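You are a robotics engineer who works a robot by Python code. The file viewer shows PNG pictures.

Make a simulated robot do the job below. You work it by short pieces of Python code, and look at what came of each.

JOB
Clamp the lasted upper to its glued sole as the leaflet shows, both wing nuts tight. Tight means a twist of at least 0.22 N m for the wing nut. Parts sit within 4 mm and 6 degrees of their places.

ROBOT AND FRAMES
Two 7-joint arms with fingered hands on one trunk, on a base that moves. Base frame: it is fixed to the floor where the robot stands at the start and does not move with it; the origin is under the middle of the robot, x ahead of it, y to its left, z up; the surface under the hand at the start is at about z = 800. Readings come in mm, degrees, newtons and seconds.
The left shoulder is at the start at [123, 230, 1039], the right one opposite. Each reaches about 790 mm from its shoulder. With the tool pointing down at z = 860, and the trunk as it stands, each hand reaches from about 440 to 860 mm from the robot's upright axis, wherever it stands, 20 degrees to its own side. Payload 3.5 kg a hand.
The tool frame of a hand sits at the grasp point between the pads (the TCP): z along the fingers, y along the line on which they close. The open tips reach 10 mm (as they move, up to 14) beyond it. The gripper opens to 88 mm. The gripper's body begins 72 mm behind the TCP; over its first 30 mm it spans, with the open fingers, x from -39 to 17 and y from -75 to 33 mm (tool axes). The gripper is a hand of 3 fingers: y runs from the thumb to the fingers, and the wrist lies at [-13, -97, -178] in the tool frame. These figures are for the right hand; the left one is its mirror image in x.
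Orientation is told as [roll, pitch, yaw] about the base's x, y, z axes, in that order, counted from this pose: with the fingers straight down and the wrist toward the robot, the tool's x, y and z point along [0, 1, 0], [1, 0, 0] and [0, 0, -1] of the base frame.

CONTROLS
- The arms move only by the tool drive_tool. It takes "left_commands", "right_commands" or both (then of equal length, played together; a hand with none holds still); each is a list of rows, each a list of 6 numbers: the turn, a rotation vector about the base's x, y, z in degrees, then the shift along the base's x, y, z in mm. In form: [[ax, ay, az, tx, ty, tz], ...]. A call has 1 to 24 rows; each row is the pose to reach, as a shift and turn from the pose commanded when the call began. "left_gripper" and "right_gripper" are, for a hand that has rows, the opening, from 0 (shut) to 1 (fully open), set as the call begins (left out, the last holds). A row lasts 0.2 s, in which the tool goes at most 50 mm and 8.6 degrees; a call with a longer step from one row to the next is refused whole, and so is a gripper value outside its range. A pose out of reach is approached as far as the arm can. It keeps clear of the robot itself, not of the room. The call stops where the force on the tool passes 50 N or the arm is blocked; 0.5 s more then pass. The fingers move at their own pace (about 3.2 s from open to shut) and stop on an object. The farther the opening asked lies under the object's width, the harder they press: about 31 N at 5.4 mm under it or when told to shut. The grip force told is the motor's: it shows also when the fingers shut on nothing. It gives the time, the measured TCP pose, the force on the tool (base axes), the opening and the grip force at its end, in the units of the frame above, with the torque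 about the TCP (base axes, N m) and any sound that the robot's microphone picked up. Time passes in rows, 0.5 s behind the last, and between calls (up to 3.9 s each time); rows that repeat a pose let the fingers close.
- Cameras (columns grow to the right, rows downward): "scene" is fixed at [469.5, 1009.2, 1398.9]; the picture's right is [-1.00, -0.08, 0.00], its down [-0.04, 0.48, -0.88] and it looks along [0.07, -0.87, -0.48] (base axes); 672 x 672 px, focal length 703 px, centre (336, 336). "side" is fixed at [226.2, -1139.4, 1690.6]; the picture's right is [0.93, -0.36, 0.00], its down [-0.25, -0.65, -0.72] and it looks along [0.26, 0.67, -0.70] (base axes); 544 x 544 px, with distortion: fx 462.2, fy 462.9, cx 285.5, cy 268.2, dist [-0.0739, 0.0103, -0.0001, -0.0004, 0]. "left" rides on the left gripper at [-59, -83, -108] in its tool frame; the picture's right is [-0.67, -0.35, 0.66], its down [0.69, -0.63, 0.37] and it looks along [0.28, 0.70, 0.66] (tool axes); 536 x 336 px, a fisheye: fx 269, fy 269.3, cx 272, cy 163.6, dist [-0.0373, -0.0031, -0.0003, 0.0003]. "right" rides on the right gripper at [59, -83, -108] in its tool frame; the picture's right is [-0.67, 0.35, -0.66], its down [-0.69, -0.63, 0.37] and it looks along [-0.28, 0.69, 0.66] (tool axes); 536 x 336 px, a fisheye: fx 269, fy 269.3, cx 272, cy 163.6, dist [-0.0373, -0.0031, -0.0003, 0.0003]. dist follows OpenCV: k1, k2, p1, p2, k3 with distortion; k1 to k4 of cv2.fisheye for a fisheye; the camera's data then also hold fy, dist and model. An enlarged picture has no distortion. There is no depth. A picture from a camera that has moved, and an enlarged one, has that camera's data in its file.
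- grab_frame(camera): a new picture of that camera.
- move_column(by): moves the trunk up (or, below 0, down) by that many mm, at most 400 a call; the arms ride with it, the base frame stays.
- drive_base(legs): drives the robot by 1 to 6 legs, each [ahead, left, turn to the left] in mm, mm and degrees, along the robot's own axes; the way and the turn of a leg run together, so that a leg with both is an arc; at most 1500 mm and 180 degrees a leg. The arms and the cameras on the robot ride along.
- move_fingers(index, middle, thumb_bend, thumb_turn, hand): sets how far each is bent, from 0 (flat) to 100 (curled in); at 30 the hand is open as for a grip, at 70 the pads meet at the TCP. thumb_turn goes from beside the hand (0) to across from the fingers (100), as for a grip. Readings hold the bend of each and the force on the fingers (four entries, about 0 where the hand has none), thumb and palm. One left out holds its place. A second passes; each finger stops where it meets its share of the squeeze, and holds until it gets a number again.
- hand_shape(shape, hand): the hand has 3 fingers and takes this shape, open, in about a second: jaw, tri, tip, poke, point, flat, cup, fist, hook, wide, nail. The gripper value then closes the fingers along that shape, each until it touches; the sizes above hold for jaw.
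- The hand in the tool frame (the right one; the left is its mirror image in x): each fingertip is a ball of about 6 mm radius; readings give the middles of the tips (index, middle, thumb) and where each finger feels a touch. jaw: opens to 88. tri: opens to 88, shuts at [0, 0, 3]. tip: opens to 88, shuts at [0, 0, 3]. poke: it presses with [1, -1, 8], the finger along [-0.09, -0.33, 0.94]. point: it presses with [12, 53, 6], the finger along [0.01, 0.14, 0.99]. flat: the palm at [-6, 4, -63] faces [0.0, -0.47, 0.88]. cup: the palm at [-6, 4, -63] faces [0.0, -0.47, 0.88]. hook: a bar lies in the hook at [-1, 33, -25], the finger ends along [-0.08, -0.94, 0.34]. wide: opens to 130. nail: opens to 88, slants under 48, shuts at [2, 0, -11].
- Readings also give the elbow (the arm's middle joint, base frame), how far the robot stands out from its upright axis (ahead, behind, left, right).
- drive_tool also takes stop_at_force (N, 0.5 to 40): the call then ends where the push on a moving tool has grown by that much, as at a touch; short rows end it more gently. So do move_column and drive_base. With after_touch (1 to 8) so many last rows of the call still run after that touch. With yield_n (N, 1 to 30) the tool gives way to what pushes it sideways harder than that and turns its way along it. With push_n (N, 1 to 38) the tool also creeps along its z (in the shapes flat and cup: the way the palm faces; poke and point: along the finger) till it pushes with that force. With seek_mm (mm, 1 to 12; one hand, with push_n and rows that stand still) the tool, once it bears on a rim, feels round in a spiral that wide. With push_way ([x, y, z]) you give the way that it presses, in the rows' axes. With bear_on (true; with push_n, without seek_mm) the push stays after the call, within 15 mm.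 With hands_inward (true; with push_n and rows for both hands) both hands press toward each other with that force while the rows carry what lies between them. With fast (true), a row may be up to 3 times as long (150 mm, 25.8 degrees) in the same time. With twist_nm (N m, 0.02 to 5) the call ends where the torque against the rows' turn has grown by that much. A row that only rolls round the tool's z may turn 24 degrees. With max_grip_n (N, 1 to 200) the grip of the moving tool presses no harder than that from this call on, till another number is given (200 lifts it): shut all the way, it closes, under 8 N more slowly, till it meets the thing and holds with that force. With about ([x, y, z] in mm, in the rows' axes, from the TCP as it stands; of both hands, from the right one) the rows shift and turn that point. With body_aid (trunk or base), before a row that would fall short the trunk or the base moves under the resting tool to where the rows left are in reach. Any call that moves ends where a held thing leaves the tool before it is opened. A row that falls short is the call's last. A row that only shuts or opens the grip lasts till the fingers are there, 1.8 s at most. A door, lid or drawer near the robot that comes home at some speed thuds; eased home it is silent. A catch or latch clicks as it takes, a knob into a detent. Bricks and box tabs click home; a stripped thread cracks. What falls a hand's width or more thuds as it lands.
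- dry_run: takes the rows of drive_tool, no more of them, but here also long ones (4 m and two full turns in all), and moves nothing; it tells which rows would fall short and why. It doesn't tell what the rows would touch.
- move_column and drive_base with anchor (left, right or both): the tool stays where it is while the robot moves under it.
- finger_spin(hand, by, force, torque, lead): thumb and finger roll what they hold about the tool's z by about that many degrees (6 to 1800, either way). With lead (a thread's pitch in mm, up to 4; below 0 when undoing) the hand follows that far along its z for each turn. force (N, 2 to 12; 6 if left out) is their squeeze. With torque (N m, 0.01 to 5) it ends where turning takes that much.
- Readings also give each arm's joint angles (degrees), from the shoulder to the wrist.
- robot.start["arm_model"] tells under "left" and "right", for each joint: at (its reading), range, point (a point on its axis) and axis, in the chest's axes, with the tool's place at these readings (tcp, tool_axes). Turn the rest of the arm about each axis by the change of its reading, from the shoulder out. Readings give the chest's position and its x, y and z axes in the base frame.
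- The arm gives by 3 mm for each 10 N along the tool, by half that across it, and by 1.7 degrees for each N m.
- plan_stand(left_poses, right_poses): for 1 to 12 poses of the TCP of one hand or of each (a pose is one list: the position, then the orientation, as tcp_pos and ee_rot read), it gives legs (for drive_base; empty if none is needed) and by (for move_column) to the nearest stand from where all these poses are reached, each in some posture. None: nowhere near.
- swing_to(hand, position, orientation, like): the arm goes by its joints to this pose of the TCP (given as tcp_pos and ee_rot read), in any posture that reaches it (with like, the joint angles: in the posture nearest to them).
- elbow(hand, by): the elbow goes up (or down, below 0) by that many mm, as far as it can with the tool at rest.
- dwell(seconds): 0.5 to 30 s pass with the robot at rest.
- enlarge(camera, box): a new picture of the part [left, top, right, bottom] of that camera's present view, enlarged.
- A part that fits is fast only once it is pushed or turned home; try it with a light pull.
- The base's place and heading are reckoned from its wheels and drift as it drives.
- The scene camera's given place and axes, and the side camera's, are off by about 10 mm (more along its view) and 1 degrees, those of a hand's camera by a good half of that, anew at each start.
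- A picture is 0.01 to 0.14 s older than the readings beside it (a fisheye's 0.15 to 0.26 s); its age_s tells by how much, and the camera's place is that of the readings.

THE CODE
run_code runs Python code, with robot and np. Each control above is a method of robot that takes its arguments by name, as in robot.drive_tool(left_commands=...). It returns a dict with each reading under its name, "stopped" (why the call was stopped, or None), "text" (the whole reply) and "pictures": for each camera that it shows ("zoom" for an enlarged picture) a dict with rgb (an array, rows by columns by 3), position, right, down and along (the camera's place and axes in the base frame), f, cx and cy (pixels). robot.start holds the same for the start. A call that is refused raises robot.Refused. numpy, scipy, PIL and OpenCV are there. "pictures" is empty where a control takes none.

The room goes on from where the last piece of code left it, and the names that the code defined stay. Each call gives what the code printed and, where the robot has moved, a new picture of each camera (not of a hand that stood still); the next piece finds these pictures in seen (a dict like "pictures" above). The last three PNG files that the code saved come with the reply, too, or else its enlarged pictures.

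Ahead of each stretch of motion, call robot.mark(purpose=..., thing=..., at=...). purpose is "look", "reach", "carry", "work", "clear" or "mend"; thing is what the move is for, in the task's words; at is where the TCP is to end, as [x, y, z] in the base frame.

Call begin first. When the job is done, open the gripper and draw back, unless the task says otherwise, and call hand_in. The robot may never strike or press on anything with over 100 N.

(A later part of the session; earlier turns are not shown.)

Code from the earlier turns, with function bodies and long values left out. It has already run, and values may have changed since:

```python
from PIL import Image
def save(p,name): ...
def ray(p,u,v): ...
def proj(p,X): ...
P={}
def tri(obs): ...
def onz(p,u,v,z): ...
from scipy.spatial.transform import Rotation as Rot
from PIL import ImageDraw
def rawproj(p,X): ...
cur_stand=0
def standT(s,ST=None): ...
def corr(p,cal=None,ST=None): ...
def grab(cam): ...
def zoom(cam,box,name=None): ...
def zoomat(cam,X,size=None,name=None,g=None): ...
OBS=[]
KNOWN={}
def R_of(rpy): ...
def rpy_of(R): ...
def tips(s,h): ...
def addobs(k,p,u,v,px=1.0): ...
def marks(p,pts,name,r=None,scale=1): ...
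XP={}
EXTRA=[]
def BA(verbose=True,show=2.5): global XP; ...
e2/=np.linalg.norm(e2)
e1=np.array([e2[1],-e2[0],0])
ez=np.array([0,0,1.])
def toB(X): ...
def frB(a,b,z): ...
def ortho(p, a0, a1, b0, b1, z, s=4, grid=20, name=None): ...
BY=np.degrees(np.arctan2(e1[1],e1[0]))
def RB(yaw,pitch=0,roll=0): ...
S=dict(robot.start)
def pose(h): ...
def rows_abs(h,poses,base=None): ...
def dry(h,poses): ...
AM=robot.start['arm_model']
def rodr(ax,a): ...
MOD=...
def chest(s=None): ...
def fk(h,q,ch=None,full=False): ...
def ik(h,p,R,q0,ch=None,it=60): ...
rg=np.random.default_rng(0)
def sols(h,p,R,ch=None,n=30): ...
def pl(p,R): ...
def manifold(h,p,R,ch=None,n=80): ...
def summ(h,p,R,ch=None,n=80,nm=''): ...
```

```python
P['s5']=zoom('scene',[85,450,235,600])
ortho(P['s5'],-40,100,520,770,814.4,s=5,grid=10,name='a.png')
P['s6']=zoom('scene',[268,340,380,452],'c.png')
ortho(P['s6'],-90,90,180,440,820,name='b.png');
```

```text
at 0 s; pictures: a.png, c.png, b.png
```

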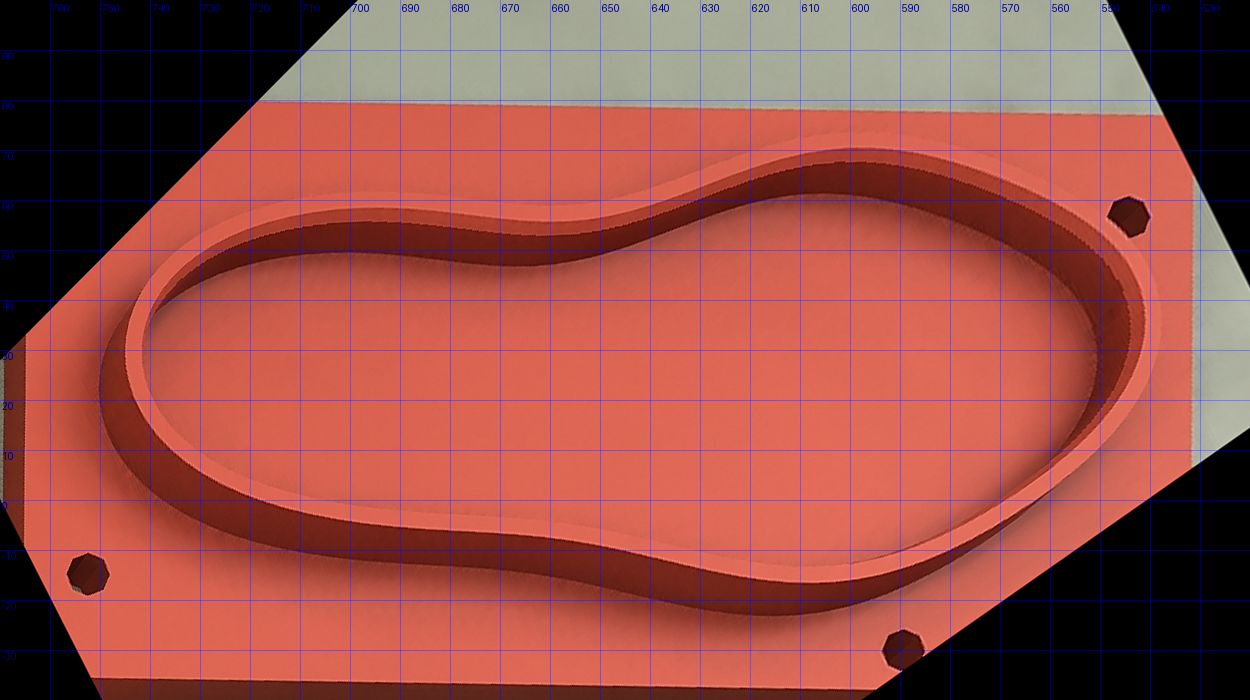

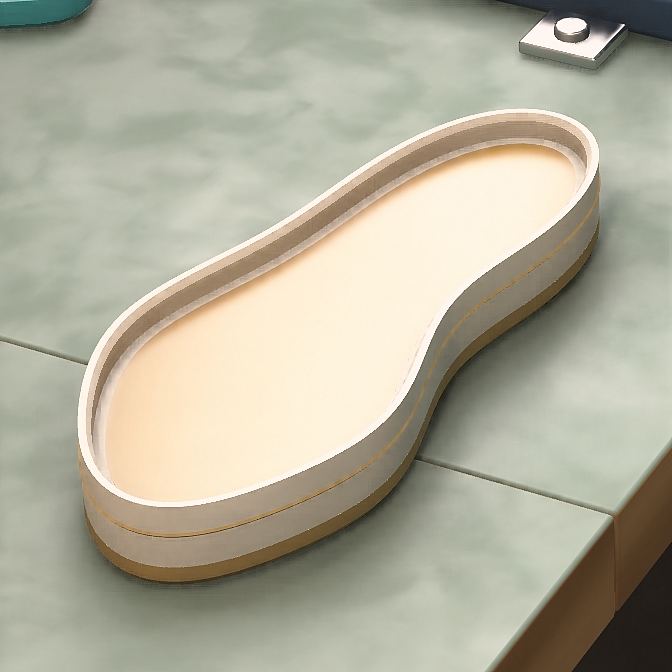

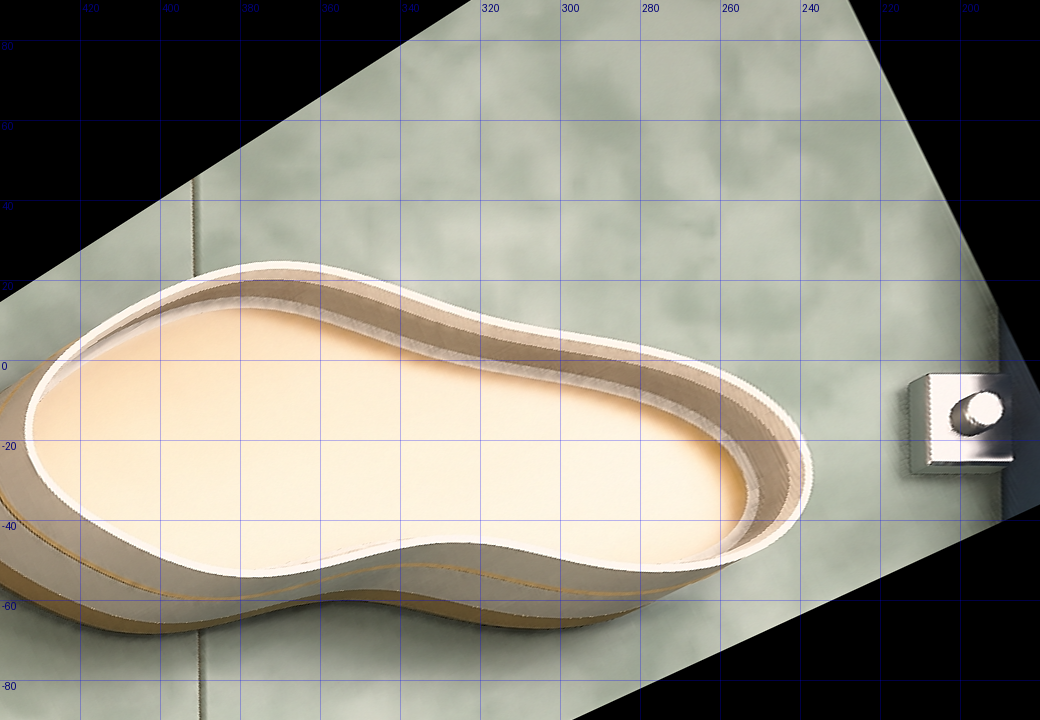

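```python
from scipy.interpolate import PchipInterpolator
LOG=[]
def upd(r,h=None,show=True):
    global S
    for k,v in r.items():
        if k not in('pictures',): S[k]=v
    LOG.append({k:v for k,v in r.items() if k!='pictures'})
    if show:
        print('t',r.get('time'),'stopped:',r.get('stopped'))
        for hh in([h] if isinstance(h,str) else (h or ['left','right'])):
            p,R=wpose(hh);e=rpy_of(R);e[2]=(e[2]-BY+180)%360-180
            print(' ',hh,'B',toB(p),'rpy',e,'F',S[hh+'_ft_force'],'M',S[hh+'_moment'],'open',S[hh+'_opening'],'grip',S[hh+'_grip_force'],'\n    q',S[hh+'_joint angles'],'tips',S[hh+'_fingertips'],'ff',S[hh+'_finger forces'])
        std=set(robot.start)
        for k,v in r.items():
            if k not in std: print('  *',k,':',v)
    return r
def wpose(h):
    p,R=pose(h);Rs,ts=standT(cur_stand);return Rs@p+ts,Rs@R
def toread(p,R):
    Rs,ts=standT(cur_stand);return Rs.T@(np.asarray(p)-ts),Rs.T@R
def path(h,wps,step=42,rstep=7.5,start=None,n=None):
    # wps: list of (a,b,z,yaw[,pitch,roll]) in the bench frame; smooth path with eased ends
    p0,R0=start or wpose(h);e=rpy_of(R0);y0=e[2]-BY
    W=[list(w)+[0]*(6-len(w)) for w in wps]
    y0+=360*np.round((W[0][3]-y0)/360)
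    W=np.array([list(toB(p0))+[y0,e[1],e[0]]]+W,float)
    def cost(D): return np.maximum(np.linalg.norm(D[:,:3],axis=1)/step,np.linalg.norm(D[:,3:],axis=1)/rstep)
    s=np.r_[0,np.cumsum(cost(np.diff(W,axis=0))+1e-6)];f=PchipInterpolator(s,W)
    ss=np.linspace(0,s[-1],600);c=np.r_[0,np.cumsum(cost(np.diff(f(ss),axis=0)))]
    def prof(n): return np.minimum(1,np.minimum(np.arange(1,n+1),np.arange(n,0,-1))*0.36)
    if n is None:
        n=1
        while prof(n).sum()<c[-1]: n+=1
    t=np.cumsum(prof(n));t=t/t[-1]*c[-1]
    return [(frB(*w[:3]),RB(w[3],w[4],w[5])) for w in f(np.interp(t,c,ss))]
def mark(purpose,thing,w):
    robot.mark(purpose=purpose,thing=thing,at=[round(float(x),1) for x in toread(frB(*w[:3]),np.eye(3))[0]])
def go(h,wps,grip=None,step=42,rstep=7.5,check=True,show=True,n=None,**kw):
    ps=[toread(*x) for x in path(h,wps,step,rstep,n=n)]
    if check:
        k=int(np.ceil(len(ps)/24));sub=ps[::-1][::k][::-1]
        t=robot.dry_run(**{h+'_commands':rows_abs(h,sub)})['text']
        if 'every row is in reach' not in t: print(t);raise RuntimeError('not in reach')
    base=pose(h)
    for i in range(0,len(ps),24):
        a={h+'_commands':rows_abs(h,ps[i:i+24],base)}
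        if grip is not None and i==0: a[h+'_gripper']=grip
        r=robot.drive_tool(**a,**kw);last=i+24>=len(ps) or r['stopped'];upd(r,h,show and last)
        if r['stopped']: break
        base=ps[min(i+23,len(ps)-1)]
    return r
w=(25.7,655,868,-1)
mark('reach','cradle plate',w)
go('left',[(10,590,1010,-1),w],grip=0.93);
```

```text
t 4.0 stopped: None
  left B [ 24.1 656.4 870.9] rpy [ 0.1  0.1 -1.2] F [0.2, -0.5, 0.1] M [-0.01, 0.01, -0.02] open 79.8 grip 0.0 
    q [85.0, 59.9, -37.6, 40.0, 109.1, -81.3, -7.6] tips [[-5.0, 46.5, 3.5], [9.2, 46.9, 3.1], [0.8, -46.9, 1.4]] ff [0.1, 0.0, 0.1, 0.0, 0.1, 0.0]
  * left joints allow a turn about the tool's z of : [10.0, -100.0]
at 4 s; pictures: scene, left, side
```

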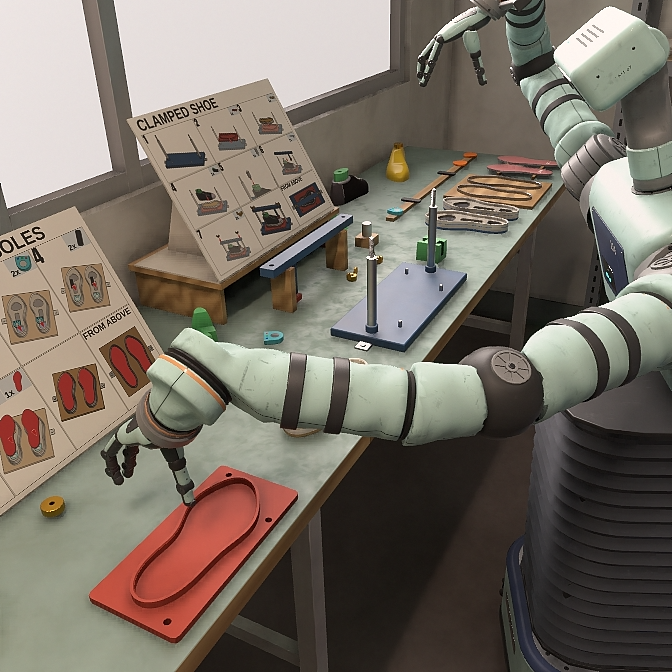

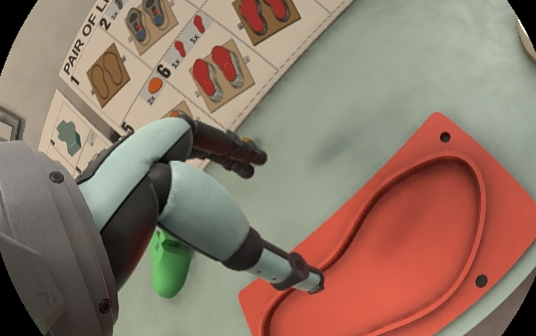

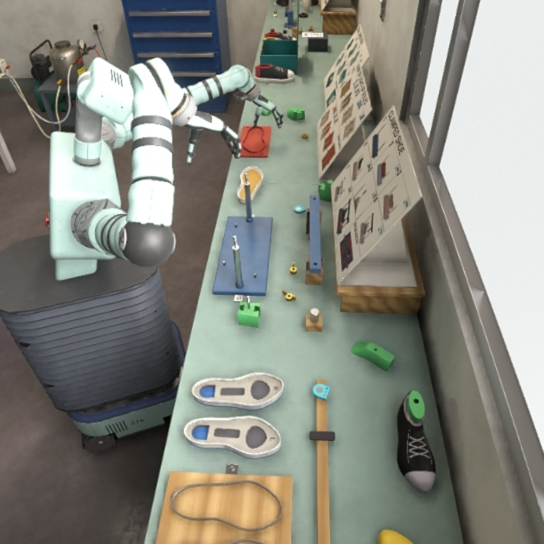

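```python
print(LOG[-1]['text'])
g=grab('scene');g0=robot.start['pictures']['scene']
d=np.abs(g['rgb'].astype(int)-g0['rgb'].astype(int)).max(2)
g2=grab('side');d2=np.abs(g2['rgb'].astype(int)-robot.start['pictures']['side']['rgb'].astype(int)).max(2)
im=Image.new('L',(672+544,672));im.paste(Image.fromarray(np.clip(d*3,0,255).astype(np.uint8)),(0,0));im.paste(Image.fromarray(np.clip(d2*3,0,255).astype(np.uint8)),(672,0));im.save('a.png')
P['s7']=zoom('scene',[82,440,304,662])
ortho(P['s7'],-110,70,500,790,805.4,name='b.png')
gl=grab('left');ortho(gl,-110,70,500,790,805.4,name='c.png');
```

```text
time: 4.0
left_tcp_pos: [731.8, 420.0, 870.9]
left_ee_rot: [0.1, 0.1, -23.8]
left_ft_force: [0.2, -0.5, 0.1]
left_moment: [-0.01, 0.01, -0.02]
left_opening: 79.8
left_grip_force: 0.0
left_shape: jaw
left_bend: [33.0, 33.0, 35.0, 98.0]
left_finger forces: [0.1, 0.0, 0.1, 0.0, 0.1, 0.0]
left_fingertips: [[-5.0, 46.5, 3.5], [9.2, 46.9, 3.1], [0.8, -46.9, 1.4]]
left_joint angles: [85.0, 59.9, -37.6, 40.0, 109.1, -81.3, -7.6]
left_elbow: [362.6, 419.6, 1009.8]
right_tcp_pos: [383.5, -269.5, 1183.7]
right_ee_rot: [0.1, 0.1, 0.1]
right_ft_force: [0.3, 0.1, 0.2]
right_moment: [-0.01, 0.0, -0.01]
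right_opening: 87.7
right_grip_force: 0.0
right_shape: jaw
right_bend: [30.0, 30.0, 30.0, 97.0]
right_finger forces: [0.1, 0.0, 0.1, 0.1, 0.0, 0.0]
right_fingertips: [[4.3, 49.5, 1.5], [-8.6, 49.7, 3.6], [0.5, -50.5, 0.6]]
right_joint angles: [141.8, 96.2, -57.7, 114.9, 164.6, -140.9, 110.3]
right_elbow: [204.8, -485.7, 1178.0]
left joints allow a turn about the tool's z of: [10.0, -100.0]
trunk travel left (down, up): [-111.0, 343.0]
robot x, y, heading: [0.3, -2.5, 0.0]
stands out: [797.0, 239.0, 525.0, 554.0]
chest position: [66.7, 1.1, 1022.9]
chest axes: [[0.9513, -0.0001, -0.3083], [0.0, 1.0, -0.0002], [0.3083, 0.0002, 0.9513]]
at 4 s; pictures: a.png, b.png, c.png
```

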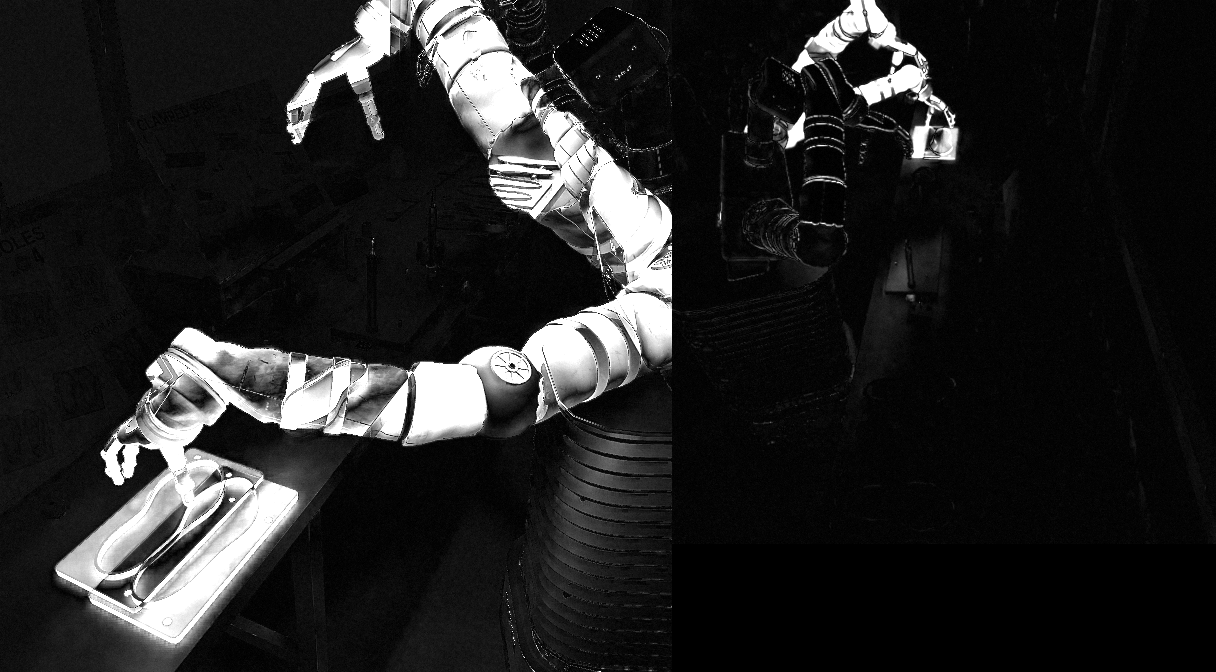

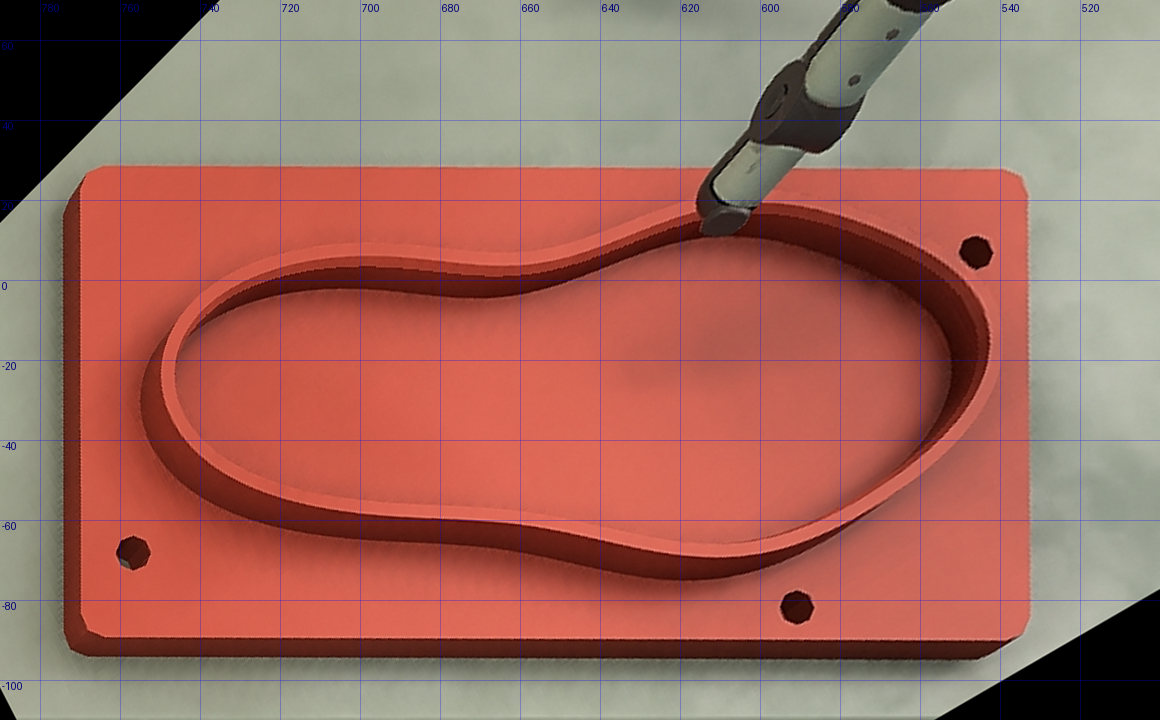

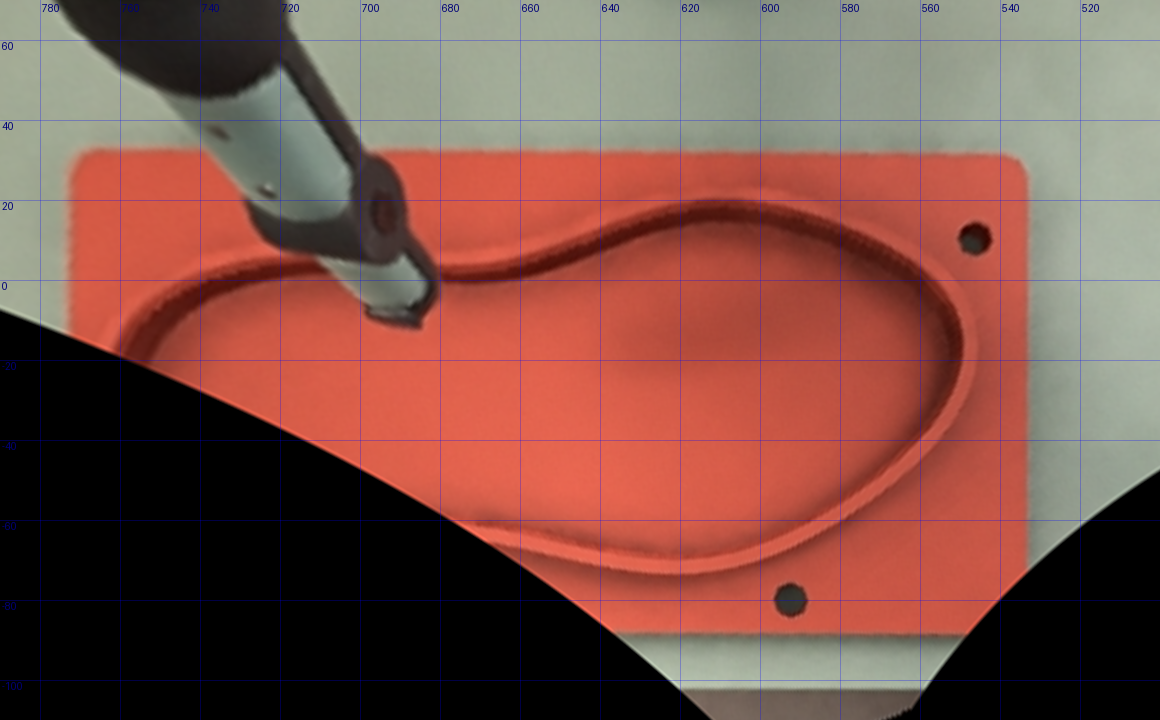

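```python
def addB(k,p,a,b,z,mm=0.4):
    X=frB(a,b,z);q=corr(p);u,v=proj(q,X);OBS.append([k,p,u,v,mm/np.linalg.norm(X-q['position'])+0.0002])
addB('h1b',P['s7'],-68.3,756.7,805.4);addB('h2b',P['s7'],-81.8,590.7,805.4);addB('h3b',P['s7'],7.0,545.9,805.4)
addB('h2b',gl,-80,592.3,805.4,.7);addB('h3b',gl,10.3,546.2,805.4,.7)
T=tips(S,'left')
P['s8']=zoomat('scene',np.mean(T,0)*0.5+T[2]*0.25+T[0]*.25);marks(P['s8'],T,'a.png',6);print(proj(corr(P['s8']),np.array(T)))
P['d8']=zoomat('side',np.mean(T,0)-[0,0,40],70);marks(P['d8'],T+[frB(-68.3,756.7,805.4),frB(7,545.9,805.4)],'b.png',6);print(proj(corr(P['d8']),np.array(T)))
```

```text
[[202.3 261.5]
 [147.1 302.5]
 [560.7 427.5]]
[[335.  210.9]
 [337.7 196.5]
 [147.9 197.1]]
at 4 s; pictures: a.png, b.png
```

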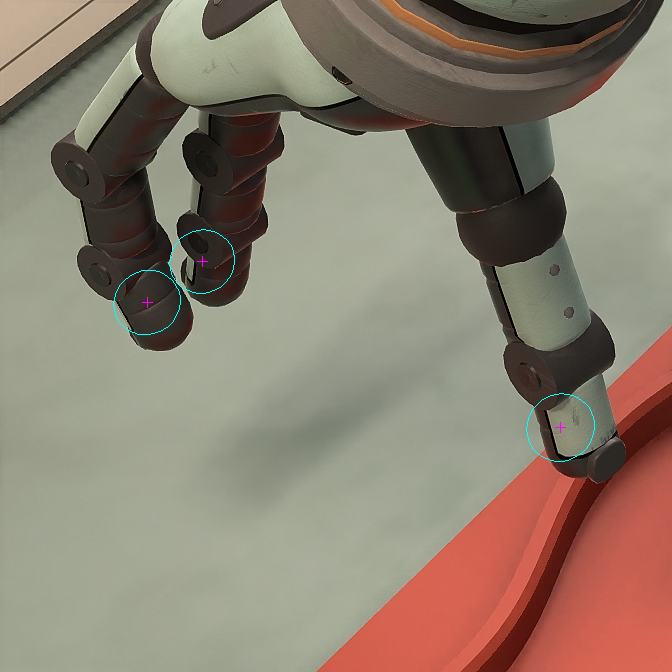

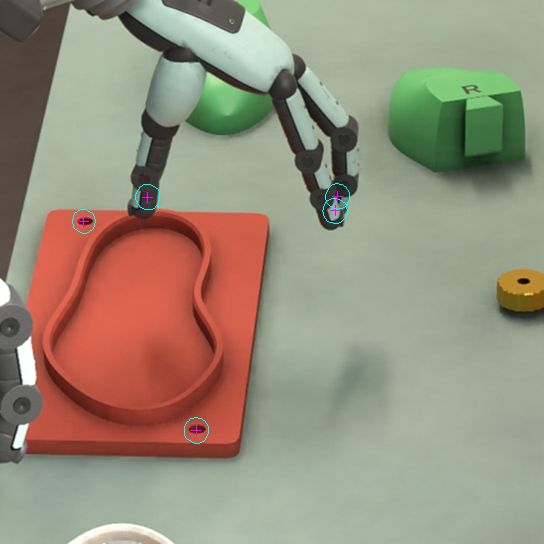

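```python
for n,t in zip('imt',T): KNOWN['l'+n+'1']=(t,0)
addobs('li1',P['s8'],217,274,3);addobs('lm1',P['s8'],160,318,3);addobs('lt1',P['s8'],583,446,4)
addobs('li1',P['d8'],330,218,2);addobs('lt1',P['d8'],142,205,2)
addobs('h1b',P['d8'],85.5,221.5,1);addobs('h3b',P['d8'],197,429,1)
EXTRA.append(lambda X:np.r_[(X['h1b'][2]-X['h1'][2])/.2,(X['h2b'][2]-X['h1'][2])/.2,(X['h3b'][2]-X['h1'][2])/.2])
def dd(X,a,b): return np.linalg.norm(X[a]-X[b])
EXTRA.append(lambda X:np.r_[(dd(X,'h1b','h3b')-dd(X,'p1','p3'))/.4,(dd(X,'h1','h3')-dd(X,'p1','p3'))/.4,(dd(X,'bhA','bhB')-dd(X,'tipA','tipB'))/.3])
BA()
for k in XP: print(k,toB(XP[k]))
```

```text
scene [ 4.51  1.91  8.45 -0.42 -1.14  0.99] +- [2.69 2.52 1.63 0.15 0.17 0.11]
side [-5.39 -5.51  5.48  0.21 -0.42 -0.25] +- [2.29 2.14 4.98 0.08 0.11 0.2 ]
left [ 4.42 -0.47 -9.45 -0.21 -0.5   0.58] +- [0.8  0.74 1.09 0.14 0.17 0.3 ]
right [-0.63 -2.27 11.57  0.2   0.03  0.14] +- [0.97 1.01 1.55 0.27 0.27 0.24]
tipA [511.4 -49.3 984.4] +- [0.9 1.4 0.9]  res mm sc:0.1 si:0.6 ri:0.5
tipB [ 405.  -302.8  984.4] +- [1.2 1.5 0.9]  res mm sc:0.2 si:0.6 ri:0.6
shA [511.4 -49.3 950.6] +- [0.9 1.4 1. ]  res mm sc:0.1 si:0.3 ri:0.6
shB [ 405.  -302.8  950.6] +- [1.2 1.6 1. ]  res mm sc:0.2 si:0.2 ri:0.6
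p1 [463.4 -64.4 829. ] +- [1.3 1.8 1.1]  res mm sc:0.1 si:0.2 ri:0.2
p2 [ 388.  -211.2  829. ] +- [1.5 2.1 1.1]  res mm sc:0.3 si:0.3 ri:0.2
p3 [ 452.6 -286.9  828.9] +- [1.6 1.9 1.1]  res mm sc:0.2 si:0.5 ri:0.3
bhA [ 690.8 -123.7  902.1] +- [1.4 1.9 1.3]  res mm sc:0.0 si:0.1 ri:0.5
bhB [ 584.3 -377.2  902.1] +- [1.7 2.1 1.3]  res mm sc:0.1 si:0.3 ri:0.3
pin [ 541.  -479.1  852. ] +- [2.  2.6 1.9]  res mm sc:0.4 si:0.6 ri:0.8
last [ 626.2 -785.3  879.1] +- [2.7 3.3 2.6]  res mm sc:0.2 si:0.1
n1 [ 560.7 -288.9  811.4] +- [1.7 2.3 1.7]  res mm sc:0.3 si:0.4 ri:0.8
n2 [ 514.1 -378.3  813.4] +- [2.3 2.9 3.3]  res mm si:0.2 ri:0.4
h1 [740.6 514.8 808.6] +- [1.  1.1 0.8]  res mm sc:0.1 si:0.8 le:0.3
h2 [662.2 369.5 808.6] +- [1.  1.4 0.9]  res mm sc:0.1 si:0.4
h3 [725.7 292.5 808.5] +- [1.1 1.1 0.9]  res mm sc:0.2 si:0.4 le:0.3
kn [876.3 395.6 814.6] +- [1.2 1.3 1.4]  res mm sc:0.3 si:0.2 le:0.4
lt0 [ 495.7  119.9 1184.4] +- [0.5 0.5 0.5]  res mm sc:1.0 si:0.6 le:0.4
lm0 [ 595.4  129.3 1182.2] +- [0.5 0.5 0.5]  res mm sc:0.5 le:0.1
rt0 [ 332.9 -268.2 1182.2] +- [0.5 0.5 0.6]  res mm si:1.0 ri:0.1
rm0 [ 433.  -277.5 1180.1] +- [0.5 0.5 0.6]  res mm si:0.6 ri:0.5
li0 [ 594.5  115.  1183.1] +- [0.6 0.5 0.6]  res mm si:1.7 le:0.3
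ri0 [ 432.6 -263.9 1181.4] +- [0.6 0.5 0.5]  res mm sc:1.1 ri:0.4
h1b [688.7 547.5 808.5] +- [0.8 0.9 0.9]  res mm sc:0.1 si:0.3
h2b [612.1 400.9 808.6] +- [0.8 0.9 0.9]  res mm sc:0.0 le:0.1
h3b [676.4 325.1 808.6] +- [0.7 0.9 0.9]  res mm sc:0.1 le:0.1 si:0.2
li1 [772.2 396.5 867.4] +- [0.5 0.6 0.5]  res mm sc:0.3 si:0.5
lm1 [778.5 409.5 867.7] +- [0.5 0.6 0.5]  res mm sc:0.1
lt1 [688.9 439.8 869.2] +- [0.5 0.6 0.6]  res mm sc:0.9 si:0.7
tipA [  1.2 138.4 984.4]
tipB [   0.5 -136.5  984.4]
shA [  1.2 138.4 950.6]
shB [   0.5 -136.5  950.6]
p1 [-37.3 106.1 829. ]
p2 [-50.4 -58.5 829. ]
p3 [  38.3 -103.5  828.9]
bhA [195.4 138.7 902.1]
bhB [ 194.6 -136.2  902.1]
pin [ 193.9 -247.   852. ]
last [ 390.2 -496.8  879.1]
n1 [138.8 -63.7 811.4]
n2 [ 130.2 -164.3  813.4]
h1 [ -4.2 747.3 808.6]
h2 [-20.7 583.  808.6]
h3 [ 67.5 536.3 808.5]
kn [166.9 689.4 814.6]
lt0 [ -78.4  288.6 1184.4]
lm0 [  10.1  335.6 1182.2]
rt0 [ -79.3 -132.3 1182.2]
rm0 [  16.6 -102.4 1180.1]
li0 [  14.7  322.1 1183.1]
ri0 [  11.   -90.  1181.4]
h1b [-64.7 757.5 808.5]
h2b [-79.  592.7 808.6]
h3b [  9.5 547.4 808.6]
li1 [ 70.5 650.3 867.4]
lm1 [ 71.3 664.7 867.7]
lt1 [-23.1 658.1 869.2]
at 4 s; pictures: none, as the robot has not moved
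```

```python
def rigid2(A,B):
    A=np.array(A)[:,:2];B=np.array(B)[:,:2];ca,cb=A.mean(0),B.mean(0);H=(A-ca).T@(B-cb)
    th=np.arctan2(H[0,1]-H[1,0],H[0,0]+H[1,1]);R=np.array([[np.cos(th),-np.sin(th)],[np.sin(th),np.cos(th)]])
    return R,cb-R@ca,np.degrees(th),np.linalg.norm((A@R.T+cb-R@ca)-B,axis=1)
R2,t2,th,res=rigid2([(-8.1,747.1),(-23.6,581.5),(64.6,535.8)],[toB(XP[k]) for k in('h1b','h2b','h3b')])
gp=R2@[25.7,656]+t2;print(gp,th,res)
w=(gp[0],gp[1],826,-1+th,-1.2)
mark('reach','cradle plate',(gp[0],gp[1],817))
go('left',[(gp[0]+5,gp[1]-1,848,-1+th,-1.2),w],step=30);
```

```text
[-30.3 667.2] 0.42606240401882167 [0.5 0.4 0.2]
t 5.2 stopped: None
  left B [-30.4 666.7 825.2] rpy [-0.3 -1.3 -0.6] F [-0.4, 0.2, -0.5] M [0.0, 0.01, -0.01] open 79.8 grip 0.0 
    q [67.8, 69.6, -32.8, 58.0, 111.5, -73.3, -6.6] tips [[-5.0, 46.5, 3.5], [9.2, 46.9, 3.1], [0.8, -46.9, 1.4]] ff [0.1, 0.0, 0.0, 0.0, 0.1, 0.0]
  * left joints allow a turn about the tool's z of : [20.0, -130.0]
at 5 s; pictures: scene, left, side
```

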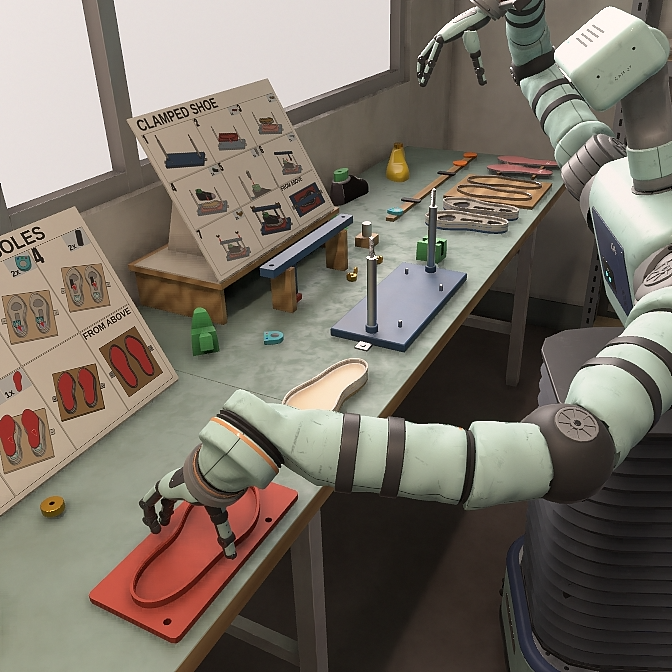

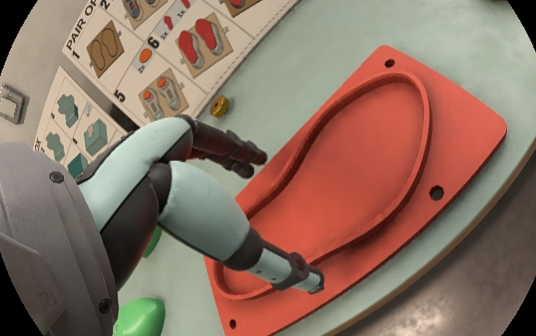

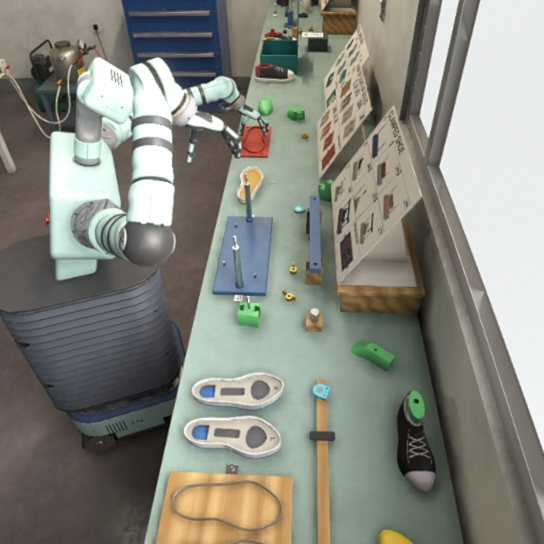

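```python
from scipy import ndimage as ndi
def findhole(cam,X,size=None,r=9,kind='red',g=None,s=12):
    g=g or grab(cam);q=corr(g);L=np.linalg.norm(X-q['position'])
    size=size or max(40,3.2*r*q['f']/L)
    p=zoomat(cam,X,size,g=g);a,b,z=toB(X)
    im=ortho(p,a-r,a+r+1e-6,b-r,b+r+1e-6,z,s=s,grid=0);A=np.asarray(im).astype(float)
    if kind=='red': v=A[...,0]-A[...,1]*0.5
    elif kind=='lum': v=A.sum(2)
    v=ndi.gaussian_filter(v,1.5);bg=np.median(np.r_[v[0],v[-1],v[:,0],v[:,-1]]);n=v.shape[0]
    lo=np.percentile(v[n//4:3*n//4,n//4:3*n//4],15)
    lab,nl=ndi.label(v<(bg*0.6+lo*0.4));best=None
    for i in range(1,nl+1):
        m=ndi.binary_fill_holes(lab==i);ar=m.sum()/s/s
        if ar<15: continue
        cy,cx=ndi.center_of_mass(m);d=np.hypot(cy-n/2,cx-n/2)
        if best is None or d<best[0]: best=(d,cy,cx,ar)
    if best is None: return p,None,im,0
    _,cy,cx,ar=best;rr=np.sqrt(ar/np.pi)*s
    ImageDraw.Draw(im).ellipse([cx-rr,cy-rr,cx+rr,cy+rr],outline=(0,255,255))
    return p,np.array([a+r-(cy+.5)/s,b+r-(cx+.5)/s,z]),im,2*rr/s
def sheet(ims,name,cols=6):
    w=max(i.width for i in ims);h=max(i.height for i in ims);cols=min(cols,len(ims))
    o=Image.new('RGB',(w*cols,h*int(np.ceil(len(ims)/cols))))
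    for k,i in enumerate(ims): o.paste(i,(w*(k%cols),h*(k//cols)))
    o.save(name)
ims=[]
for k in('h1b','h2b','h3b'):
    p,B,im,dia=findhole('left',XP[k],r=7);ims.append(im);print(k,B,toB(XP[k]),dia)
    if B is not None and 7.5<dia<9.5: addB(k,p,*B,0.25)
sheet(ims,'a.png')
def rel(h,rows,grip=None,show=True,**kw):
    # rows: [yaw, da, db, dz] in bench axes, relative to the commanded pose
    Rs,_=standT(cur_stand)
    a={h+'_commands':[[0.,0.,float(r[0])]+[float(x) for x in Rs.T@(r[1]*e1+r[2]*e2+r[3]*ez)] for r in rows]}
    if grip is not None: a[h+'_gripper']=grip
    return upd(robot.drive_tool(**a,**kw),h,show)
rel('left',[[0,0,0,-z] for z in(3,5.5,7.5,9,10.5,12)],stop_at_force=2.5);
```

```text
h1b [-64.7 761.  808.5] [-64.7 757.5 808.5] 11.103694396394454
h2b [-83.  593.3 808.6] [-79.  592.7 808.6] 7.297603191925741
h3b [  9.7 551.5 808.6] [  9.5 547.4 808.6] 7.463526651802308
t 7.0 stopped: stopped in row 6 (left hand): the force on the tool changed by as much as was asked; the commanded pose now lies on the row's line, as far along as the tool got
  left B [-29.5 666.6 816.8] rpy [-0.3 -1.2 -0.7] F [0.4, -0.6, 0.1] M [0.02, 0.04, -0.01] open 79.8 grip 0.0 
    q [67.4, 68.6, -32.8, 57.2, 110.8, -72.5, -7.6] tips [[-5.0, 46.5, 3.5], [9.2, 46.9, 3.1], [0.6, -48.1, 2.5]] ff [0.0, 0.0, 0.1, 0.0, 0.6, 0.1]
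  * left_touch : [None, None, [0.1, -48.2, 8.1]]
  * left joints allow a turn about the tool's z of : [20.0, -130.0]
  * stopped in row 6 (left hand) : the force on the tool changed by as much as was asked; the commanded pose now lies on the row's line, as far along as the tool got
at 7 s; pictures: scene, left, side, a.png
```

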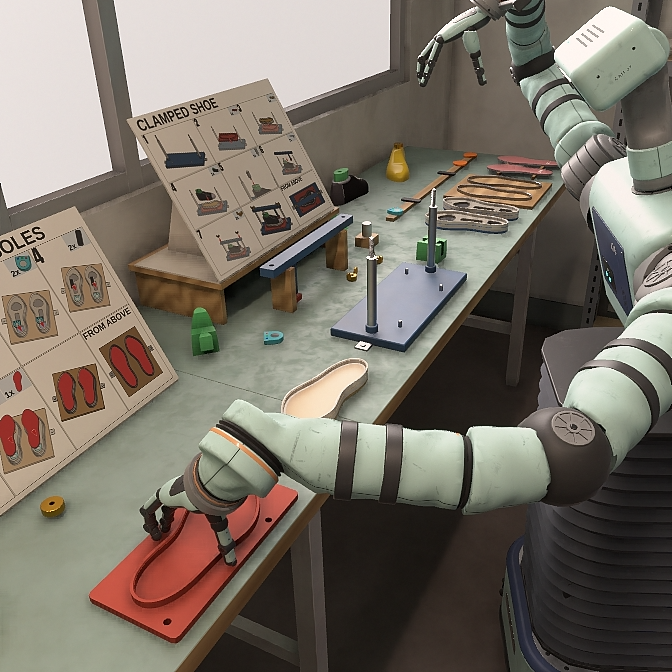

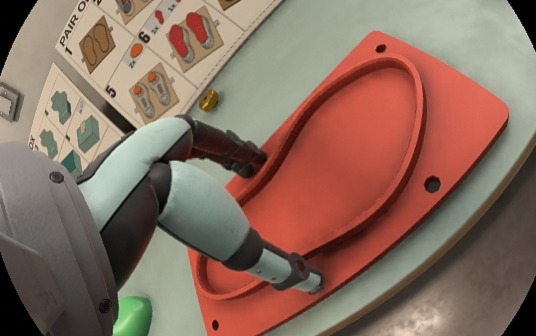

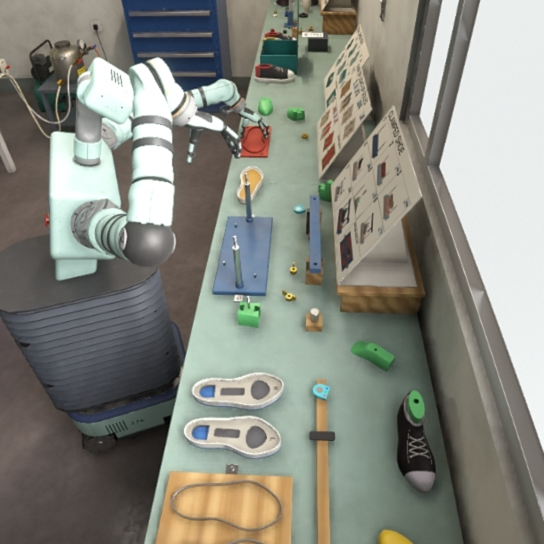

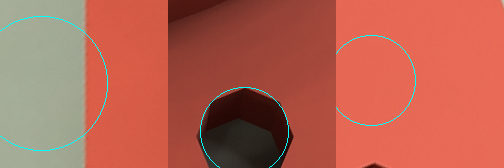

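```python
r=robot.grab_frame(camera='left');print(r['text'],r['pictures']['left']['age_s'],r['pictures']['left']['position'])
ims=[]
for k in('h1b','h2b','h3b'):
    p,B,im,dia=findhole('left',XP[k],r=7);ims.append(im);print(k,B,toB(XP[k]),dia,p['age_s'],p['position'])
for k in('h1b','h2b'):
    p,B,im,dia=findhole('scene',XP[k],r=7);ims.append(im);print(k,B,toB(XP[k]),dia,p['age_s'])
sheet(ims,'a.png')
r=robot.grab_frame(camera='left');print(r['text'])
T=tips(S,'left');p=zoomat('scene',pose('left')[0]);marks(p,T,'b.png',6);
```

```text
taken 0.248 [585.2 431.  924. ]
h1b [-65.5 756.  808.5] [-64.7 757.5 808.5] 8.320069609305657 0.248 [585.2 431.  924. ]
h2b [-79.4 592.9 808.6] [-79.  592.7 808.6] 8.256059916797215 0.248 [585.2 431.  924. ]
h3b [  8.4 547.9 808.6] [  9.5 547.4 808.6] 8.300918528542958 0.248 [585.2 431.  924. ]
h1b [-64.8 757.5 808.5] [-64.7 757.5 808.5] 8.389389287173964 0.109
h2b [-79.1 592.7 808.6] [-79.  592.7 808.6] 8.394130692531254 0.109
taken
at 7 s; pictures: a.png, b.png
```

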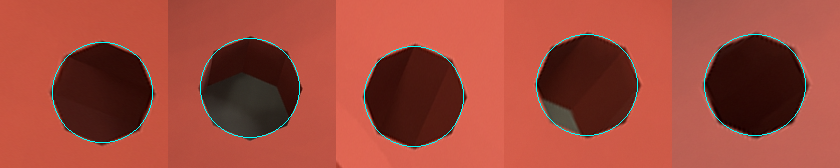

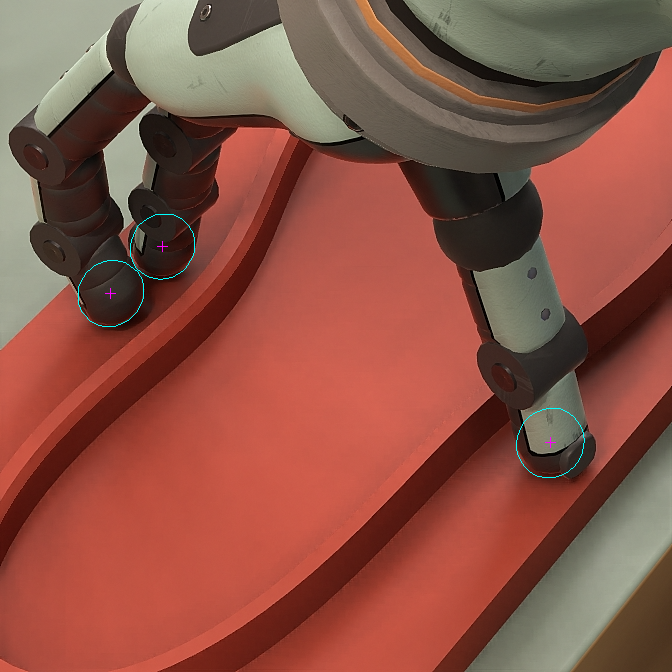

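```python
for k in('h1b','h2b','h3b'):
    p,B,im,dia=findhole('left',XP[k],r=7);addB(k,p,*B,0.4)
rel('left',[[0,0,0,0.8],[0,0,0,1.0],[0,0,0,1.0],[0,0,0,1.0]],grip=0.0);
T=tips(S,'left');p=zoomat('scene',pose('left')[0]);marks(p,T,'b.png',6);
```

```text
t 9.1 stopped: None
  left B [-29.9 666.3 817.9] rpy [-0.2 -1.1 -0.5] F [0.0, -0.5, -0.1] M [0.04, 0.1, 0.03] open 63.1 grip 31.0 
    q [67.5, 68.7, -32.9, 57.4, 110.8, -72.8, -7.1] tips [[-5.2, 37.5, 3.5], [9.5, 37.1, 3.7], [0.3, -36.2, 2.9]] ff [18.6, 10.7, 0.1, 0.0, 29.6, 0.1]
  * left_mean force : [0.24, 0.32, 1.03]
  * left_touch : [[-6.4, 34.9, 4.1], [9.0, 33.2, 2.2], [-0.1, -33.6, 3.3]]
  * right_mean force : [0.24, 0.15, -0.33]
  * left joints allow a turn about the tool's z of : [20.0, -130.0]
at 9 s; pictures: scene, left, side, b.png
```

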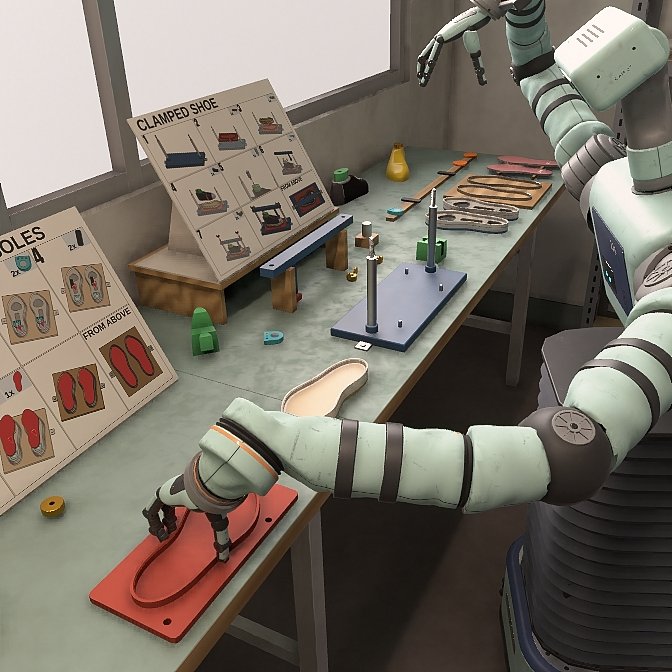

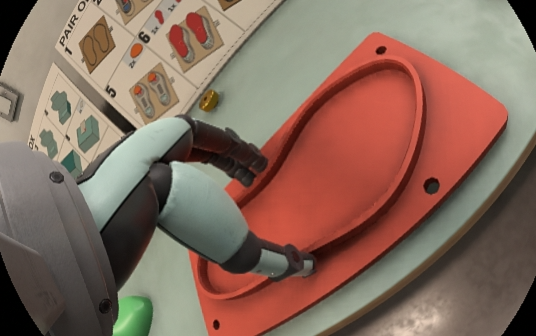

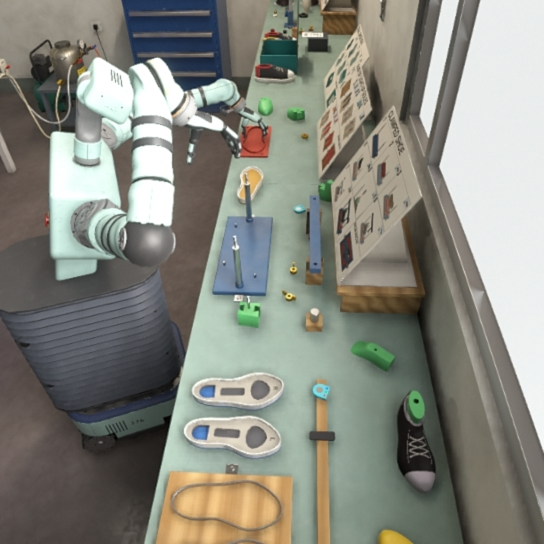

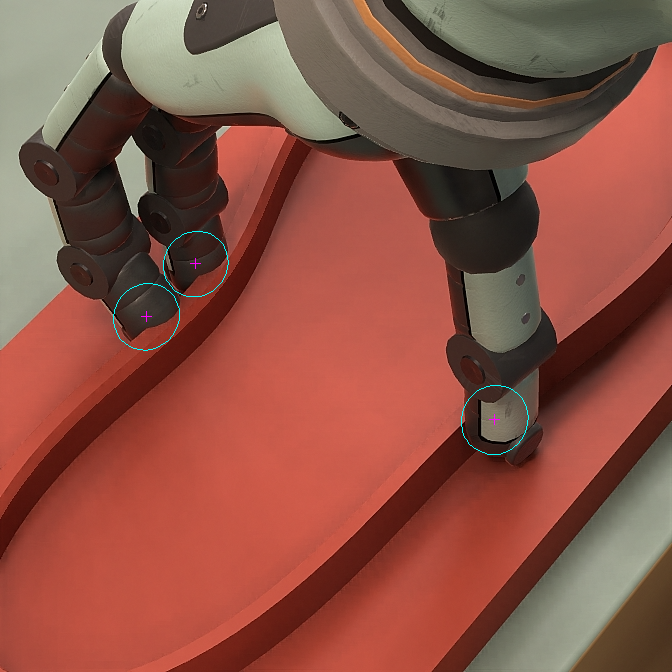

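```python
BA(verbose=['p1','p2','p3'])
def path(h,wps,step=42,rstep=7.5,start=None,n=None):
    p0,R0=start or wpose(h);e=rpy_of(R0);y0=e[2]-BY
    W=[list(w)+[0]*(6-len(w)) for w in wps]
    y0+=360*np.round((W[0][3]-y0)/360)
    W=np.array([list(toB(p0))+[y0,e[1],e[0]]]+W,float)
    def cost(D): return np.maximum(np.linalg.norm(D[:,:3],axis=1)/step,np.linalg.norm(D[:,3:],axis=1)/rstep)
    s=np.r_[0,np.cumsum(cost(np.diff(W,axis=0))+1e-6)];f=PchipInterpolator(s,W)
    ss=np.linspace(0,s[-1],600);c=np.r_[0,np.cumsum(cost(np.diff(f(ss),axis=0)))]
    def prof(n):
        up=np.minimum(1,np.arange(1,n+1)*0.36);dn=np.r_[0.01,0.25,0.62,np.ones(n)][:n][::-1];return np.minimum(up,dn)
    if n is None:
        n=2
        while prof(n).sum()<c[-1]: n+=1
    t=np.cumsum(prof(n));t=t/t[-1]*c[-1]
    return [(frB(*w[:3]),RB(w[3],w[4],w[5])) for w in f(np.interp(t,c,ss))]
def bpose(h):
    p,R=wpose(h);e=rpy_of(R);return np.r_[toB(p),(e[2]-BY+180)%360-180,e[1],e[0]]
Hn=[findhole('scene',XP[k],r=7)[1] for k in('h1b','h2b')];print(Hn)
HL0=[findhole('left',XP[k],r=7)[1] for k in('h1b','h2b','h3b')];print(HL0)
pG,RG=wpose('left');HT=[RG.T@(frB(*x)-pG) for x in HL0]
R2,t2,th,res=rigid2([toB(XP[k]) for k in('h1b','h2b','h3b')],[toB(XP[k]) for k in('p1','p2','p3')]);print(th,res)
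c=bpose('left');tg=R2@c[:2]+t2;yw=c[3]+th;print(tg,yw)
mark('carry','cradle plate',(tg[0],tg[1],834))
go('left',[(c[0],c[1]-2,845,c[3],c[4],c[5]),(-15,520,965,c[3],c[4],c[5]),(tg[0],320,1035,yw,c[4],c[5]),(tg[0],tg[1],1028,yw,c[4],c[5])],step=40);
```

```text
scene [ 4.9   1.51  7.96 -0.45 -1.15  0.96] +- [2.65 2.47 1.5  0.14 0.16 0.1 ]
side [-4.85 -5.72  4.1   0.18 -0.44 -0.24] +- [2.19 2.1  4.75 0.07 0.1  0.2 ]
left [ 3.97 -0.73 -9.92 -0.23 -0.42  0.62] +- [0.65 0.65 0.86 0.12 0.13 0.19]
right [-0.65 -2.36 11.56  0.16  0.04  0.11] +- [0.96 1.01 1.54 0.27 0.27 0.23]
p1 [463.3 -64.6 828.7] +- [1.3 1.7 1.1]  res mm sc:0.1 si:0.2 ri:0.2
p2 [ 387.9 -211.5  828.7] +- [1.5 2.1 1.1]  res mm sc:0.3 si:0.3 ri:0.3
p3 [ 452.5 -287.2  828.7] +- [1.6 1.9 1.1]  res mm sc:0.3 si:0.6 ri:0.3
[array([-65. , 757.4, 808.1]), array([-79.2, 592.5, 808.1])]
[array([-64.2, 756.9, 808.1]), array([-78.5, 593.4, 808.1]), array([  9.5, 548.1, 808.1])]
0.35744284800751885 [0.1 0.2 0.1]
[-1.7 15. ] -0.12115926430259477
t 14.5 stopped: None
  left B [  -1.6   15.4 1028.1] rpy [-0.3 -1.3  0.1] F [-0.4, 0.3, -2.6] M [0.04, 0.01, -0.01] open 58.1 grip 31.5 
    q [131.0, 23.2, -66.4, 91.6, 109.9, -106.6, 110.2] tips [[-5.2, 37.5, 3.5], [9.5, 37.1, 3.7], [0.3, -36.2, 2.9]] ff [20.1, 11.4, 0.1, 0.0, 31.0, 0.0]
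  * left_touch : [[-5.5, 35.0, 3.6], [9.7, 34.2, 4.0], [-0.3, -34.3, 2.5]]
  * left joints allow a turn about the tool's z of : [120.0, -40.0]
at 15 s; pictures: scene, left, side, 103_zoom.png, 105_zoom.png, 107_zoom.png
```

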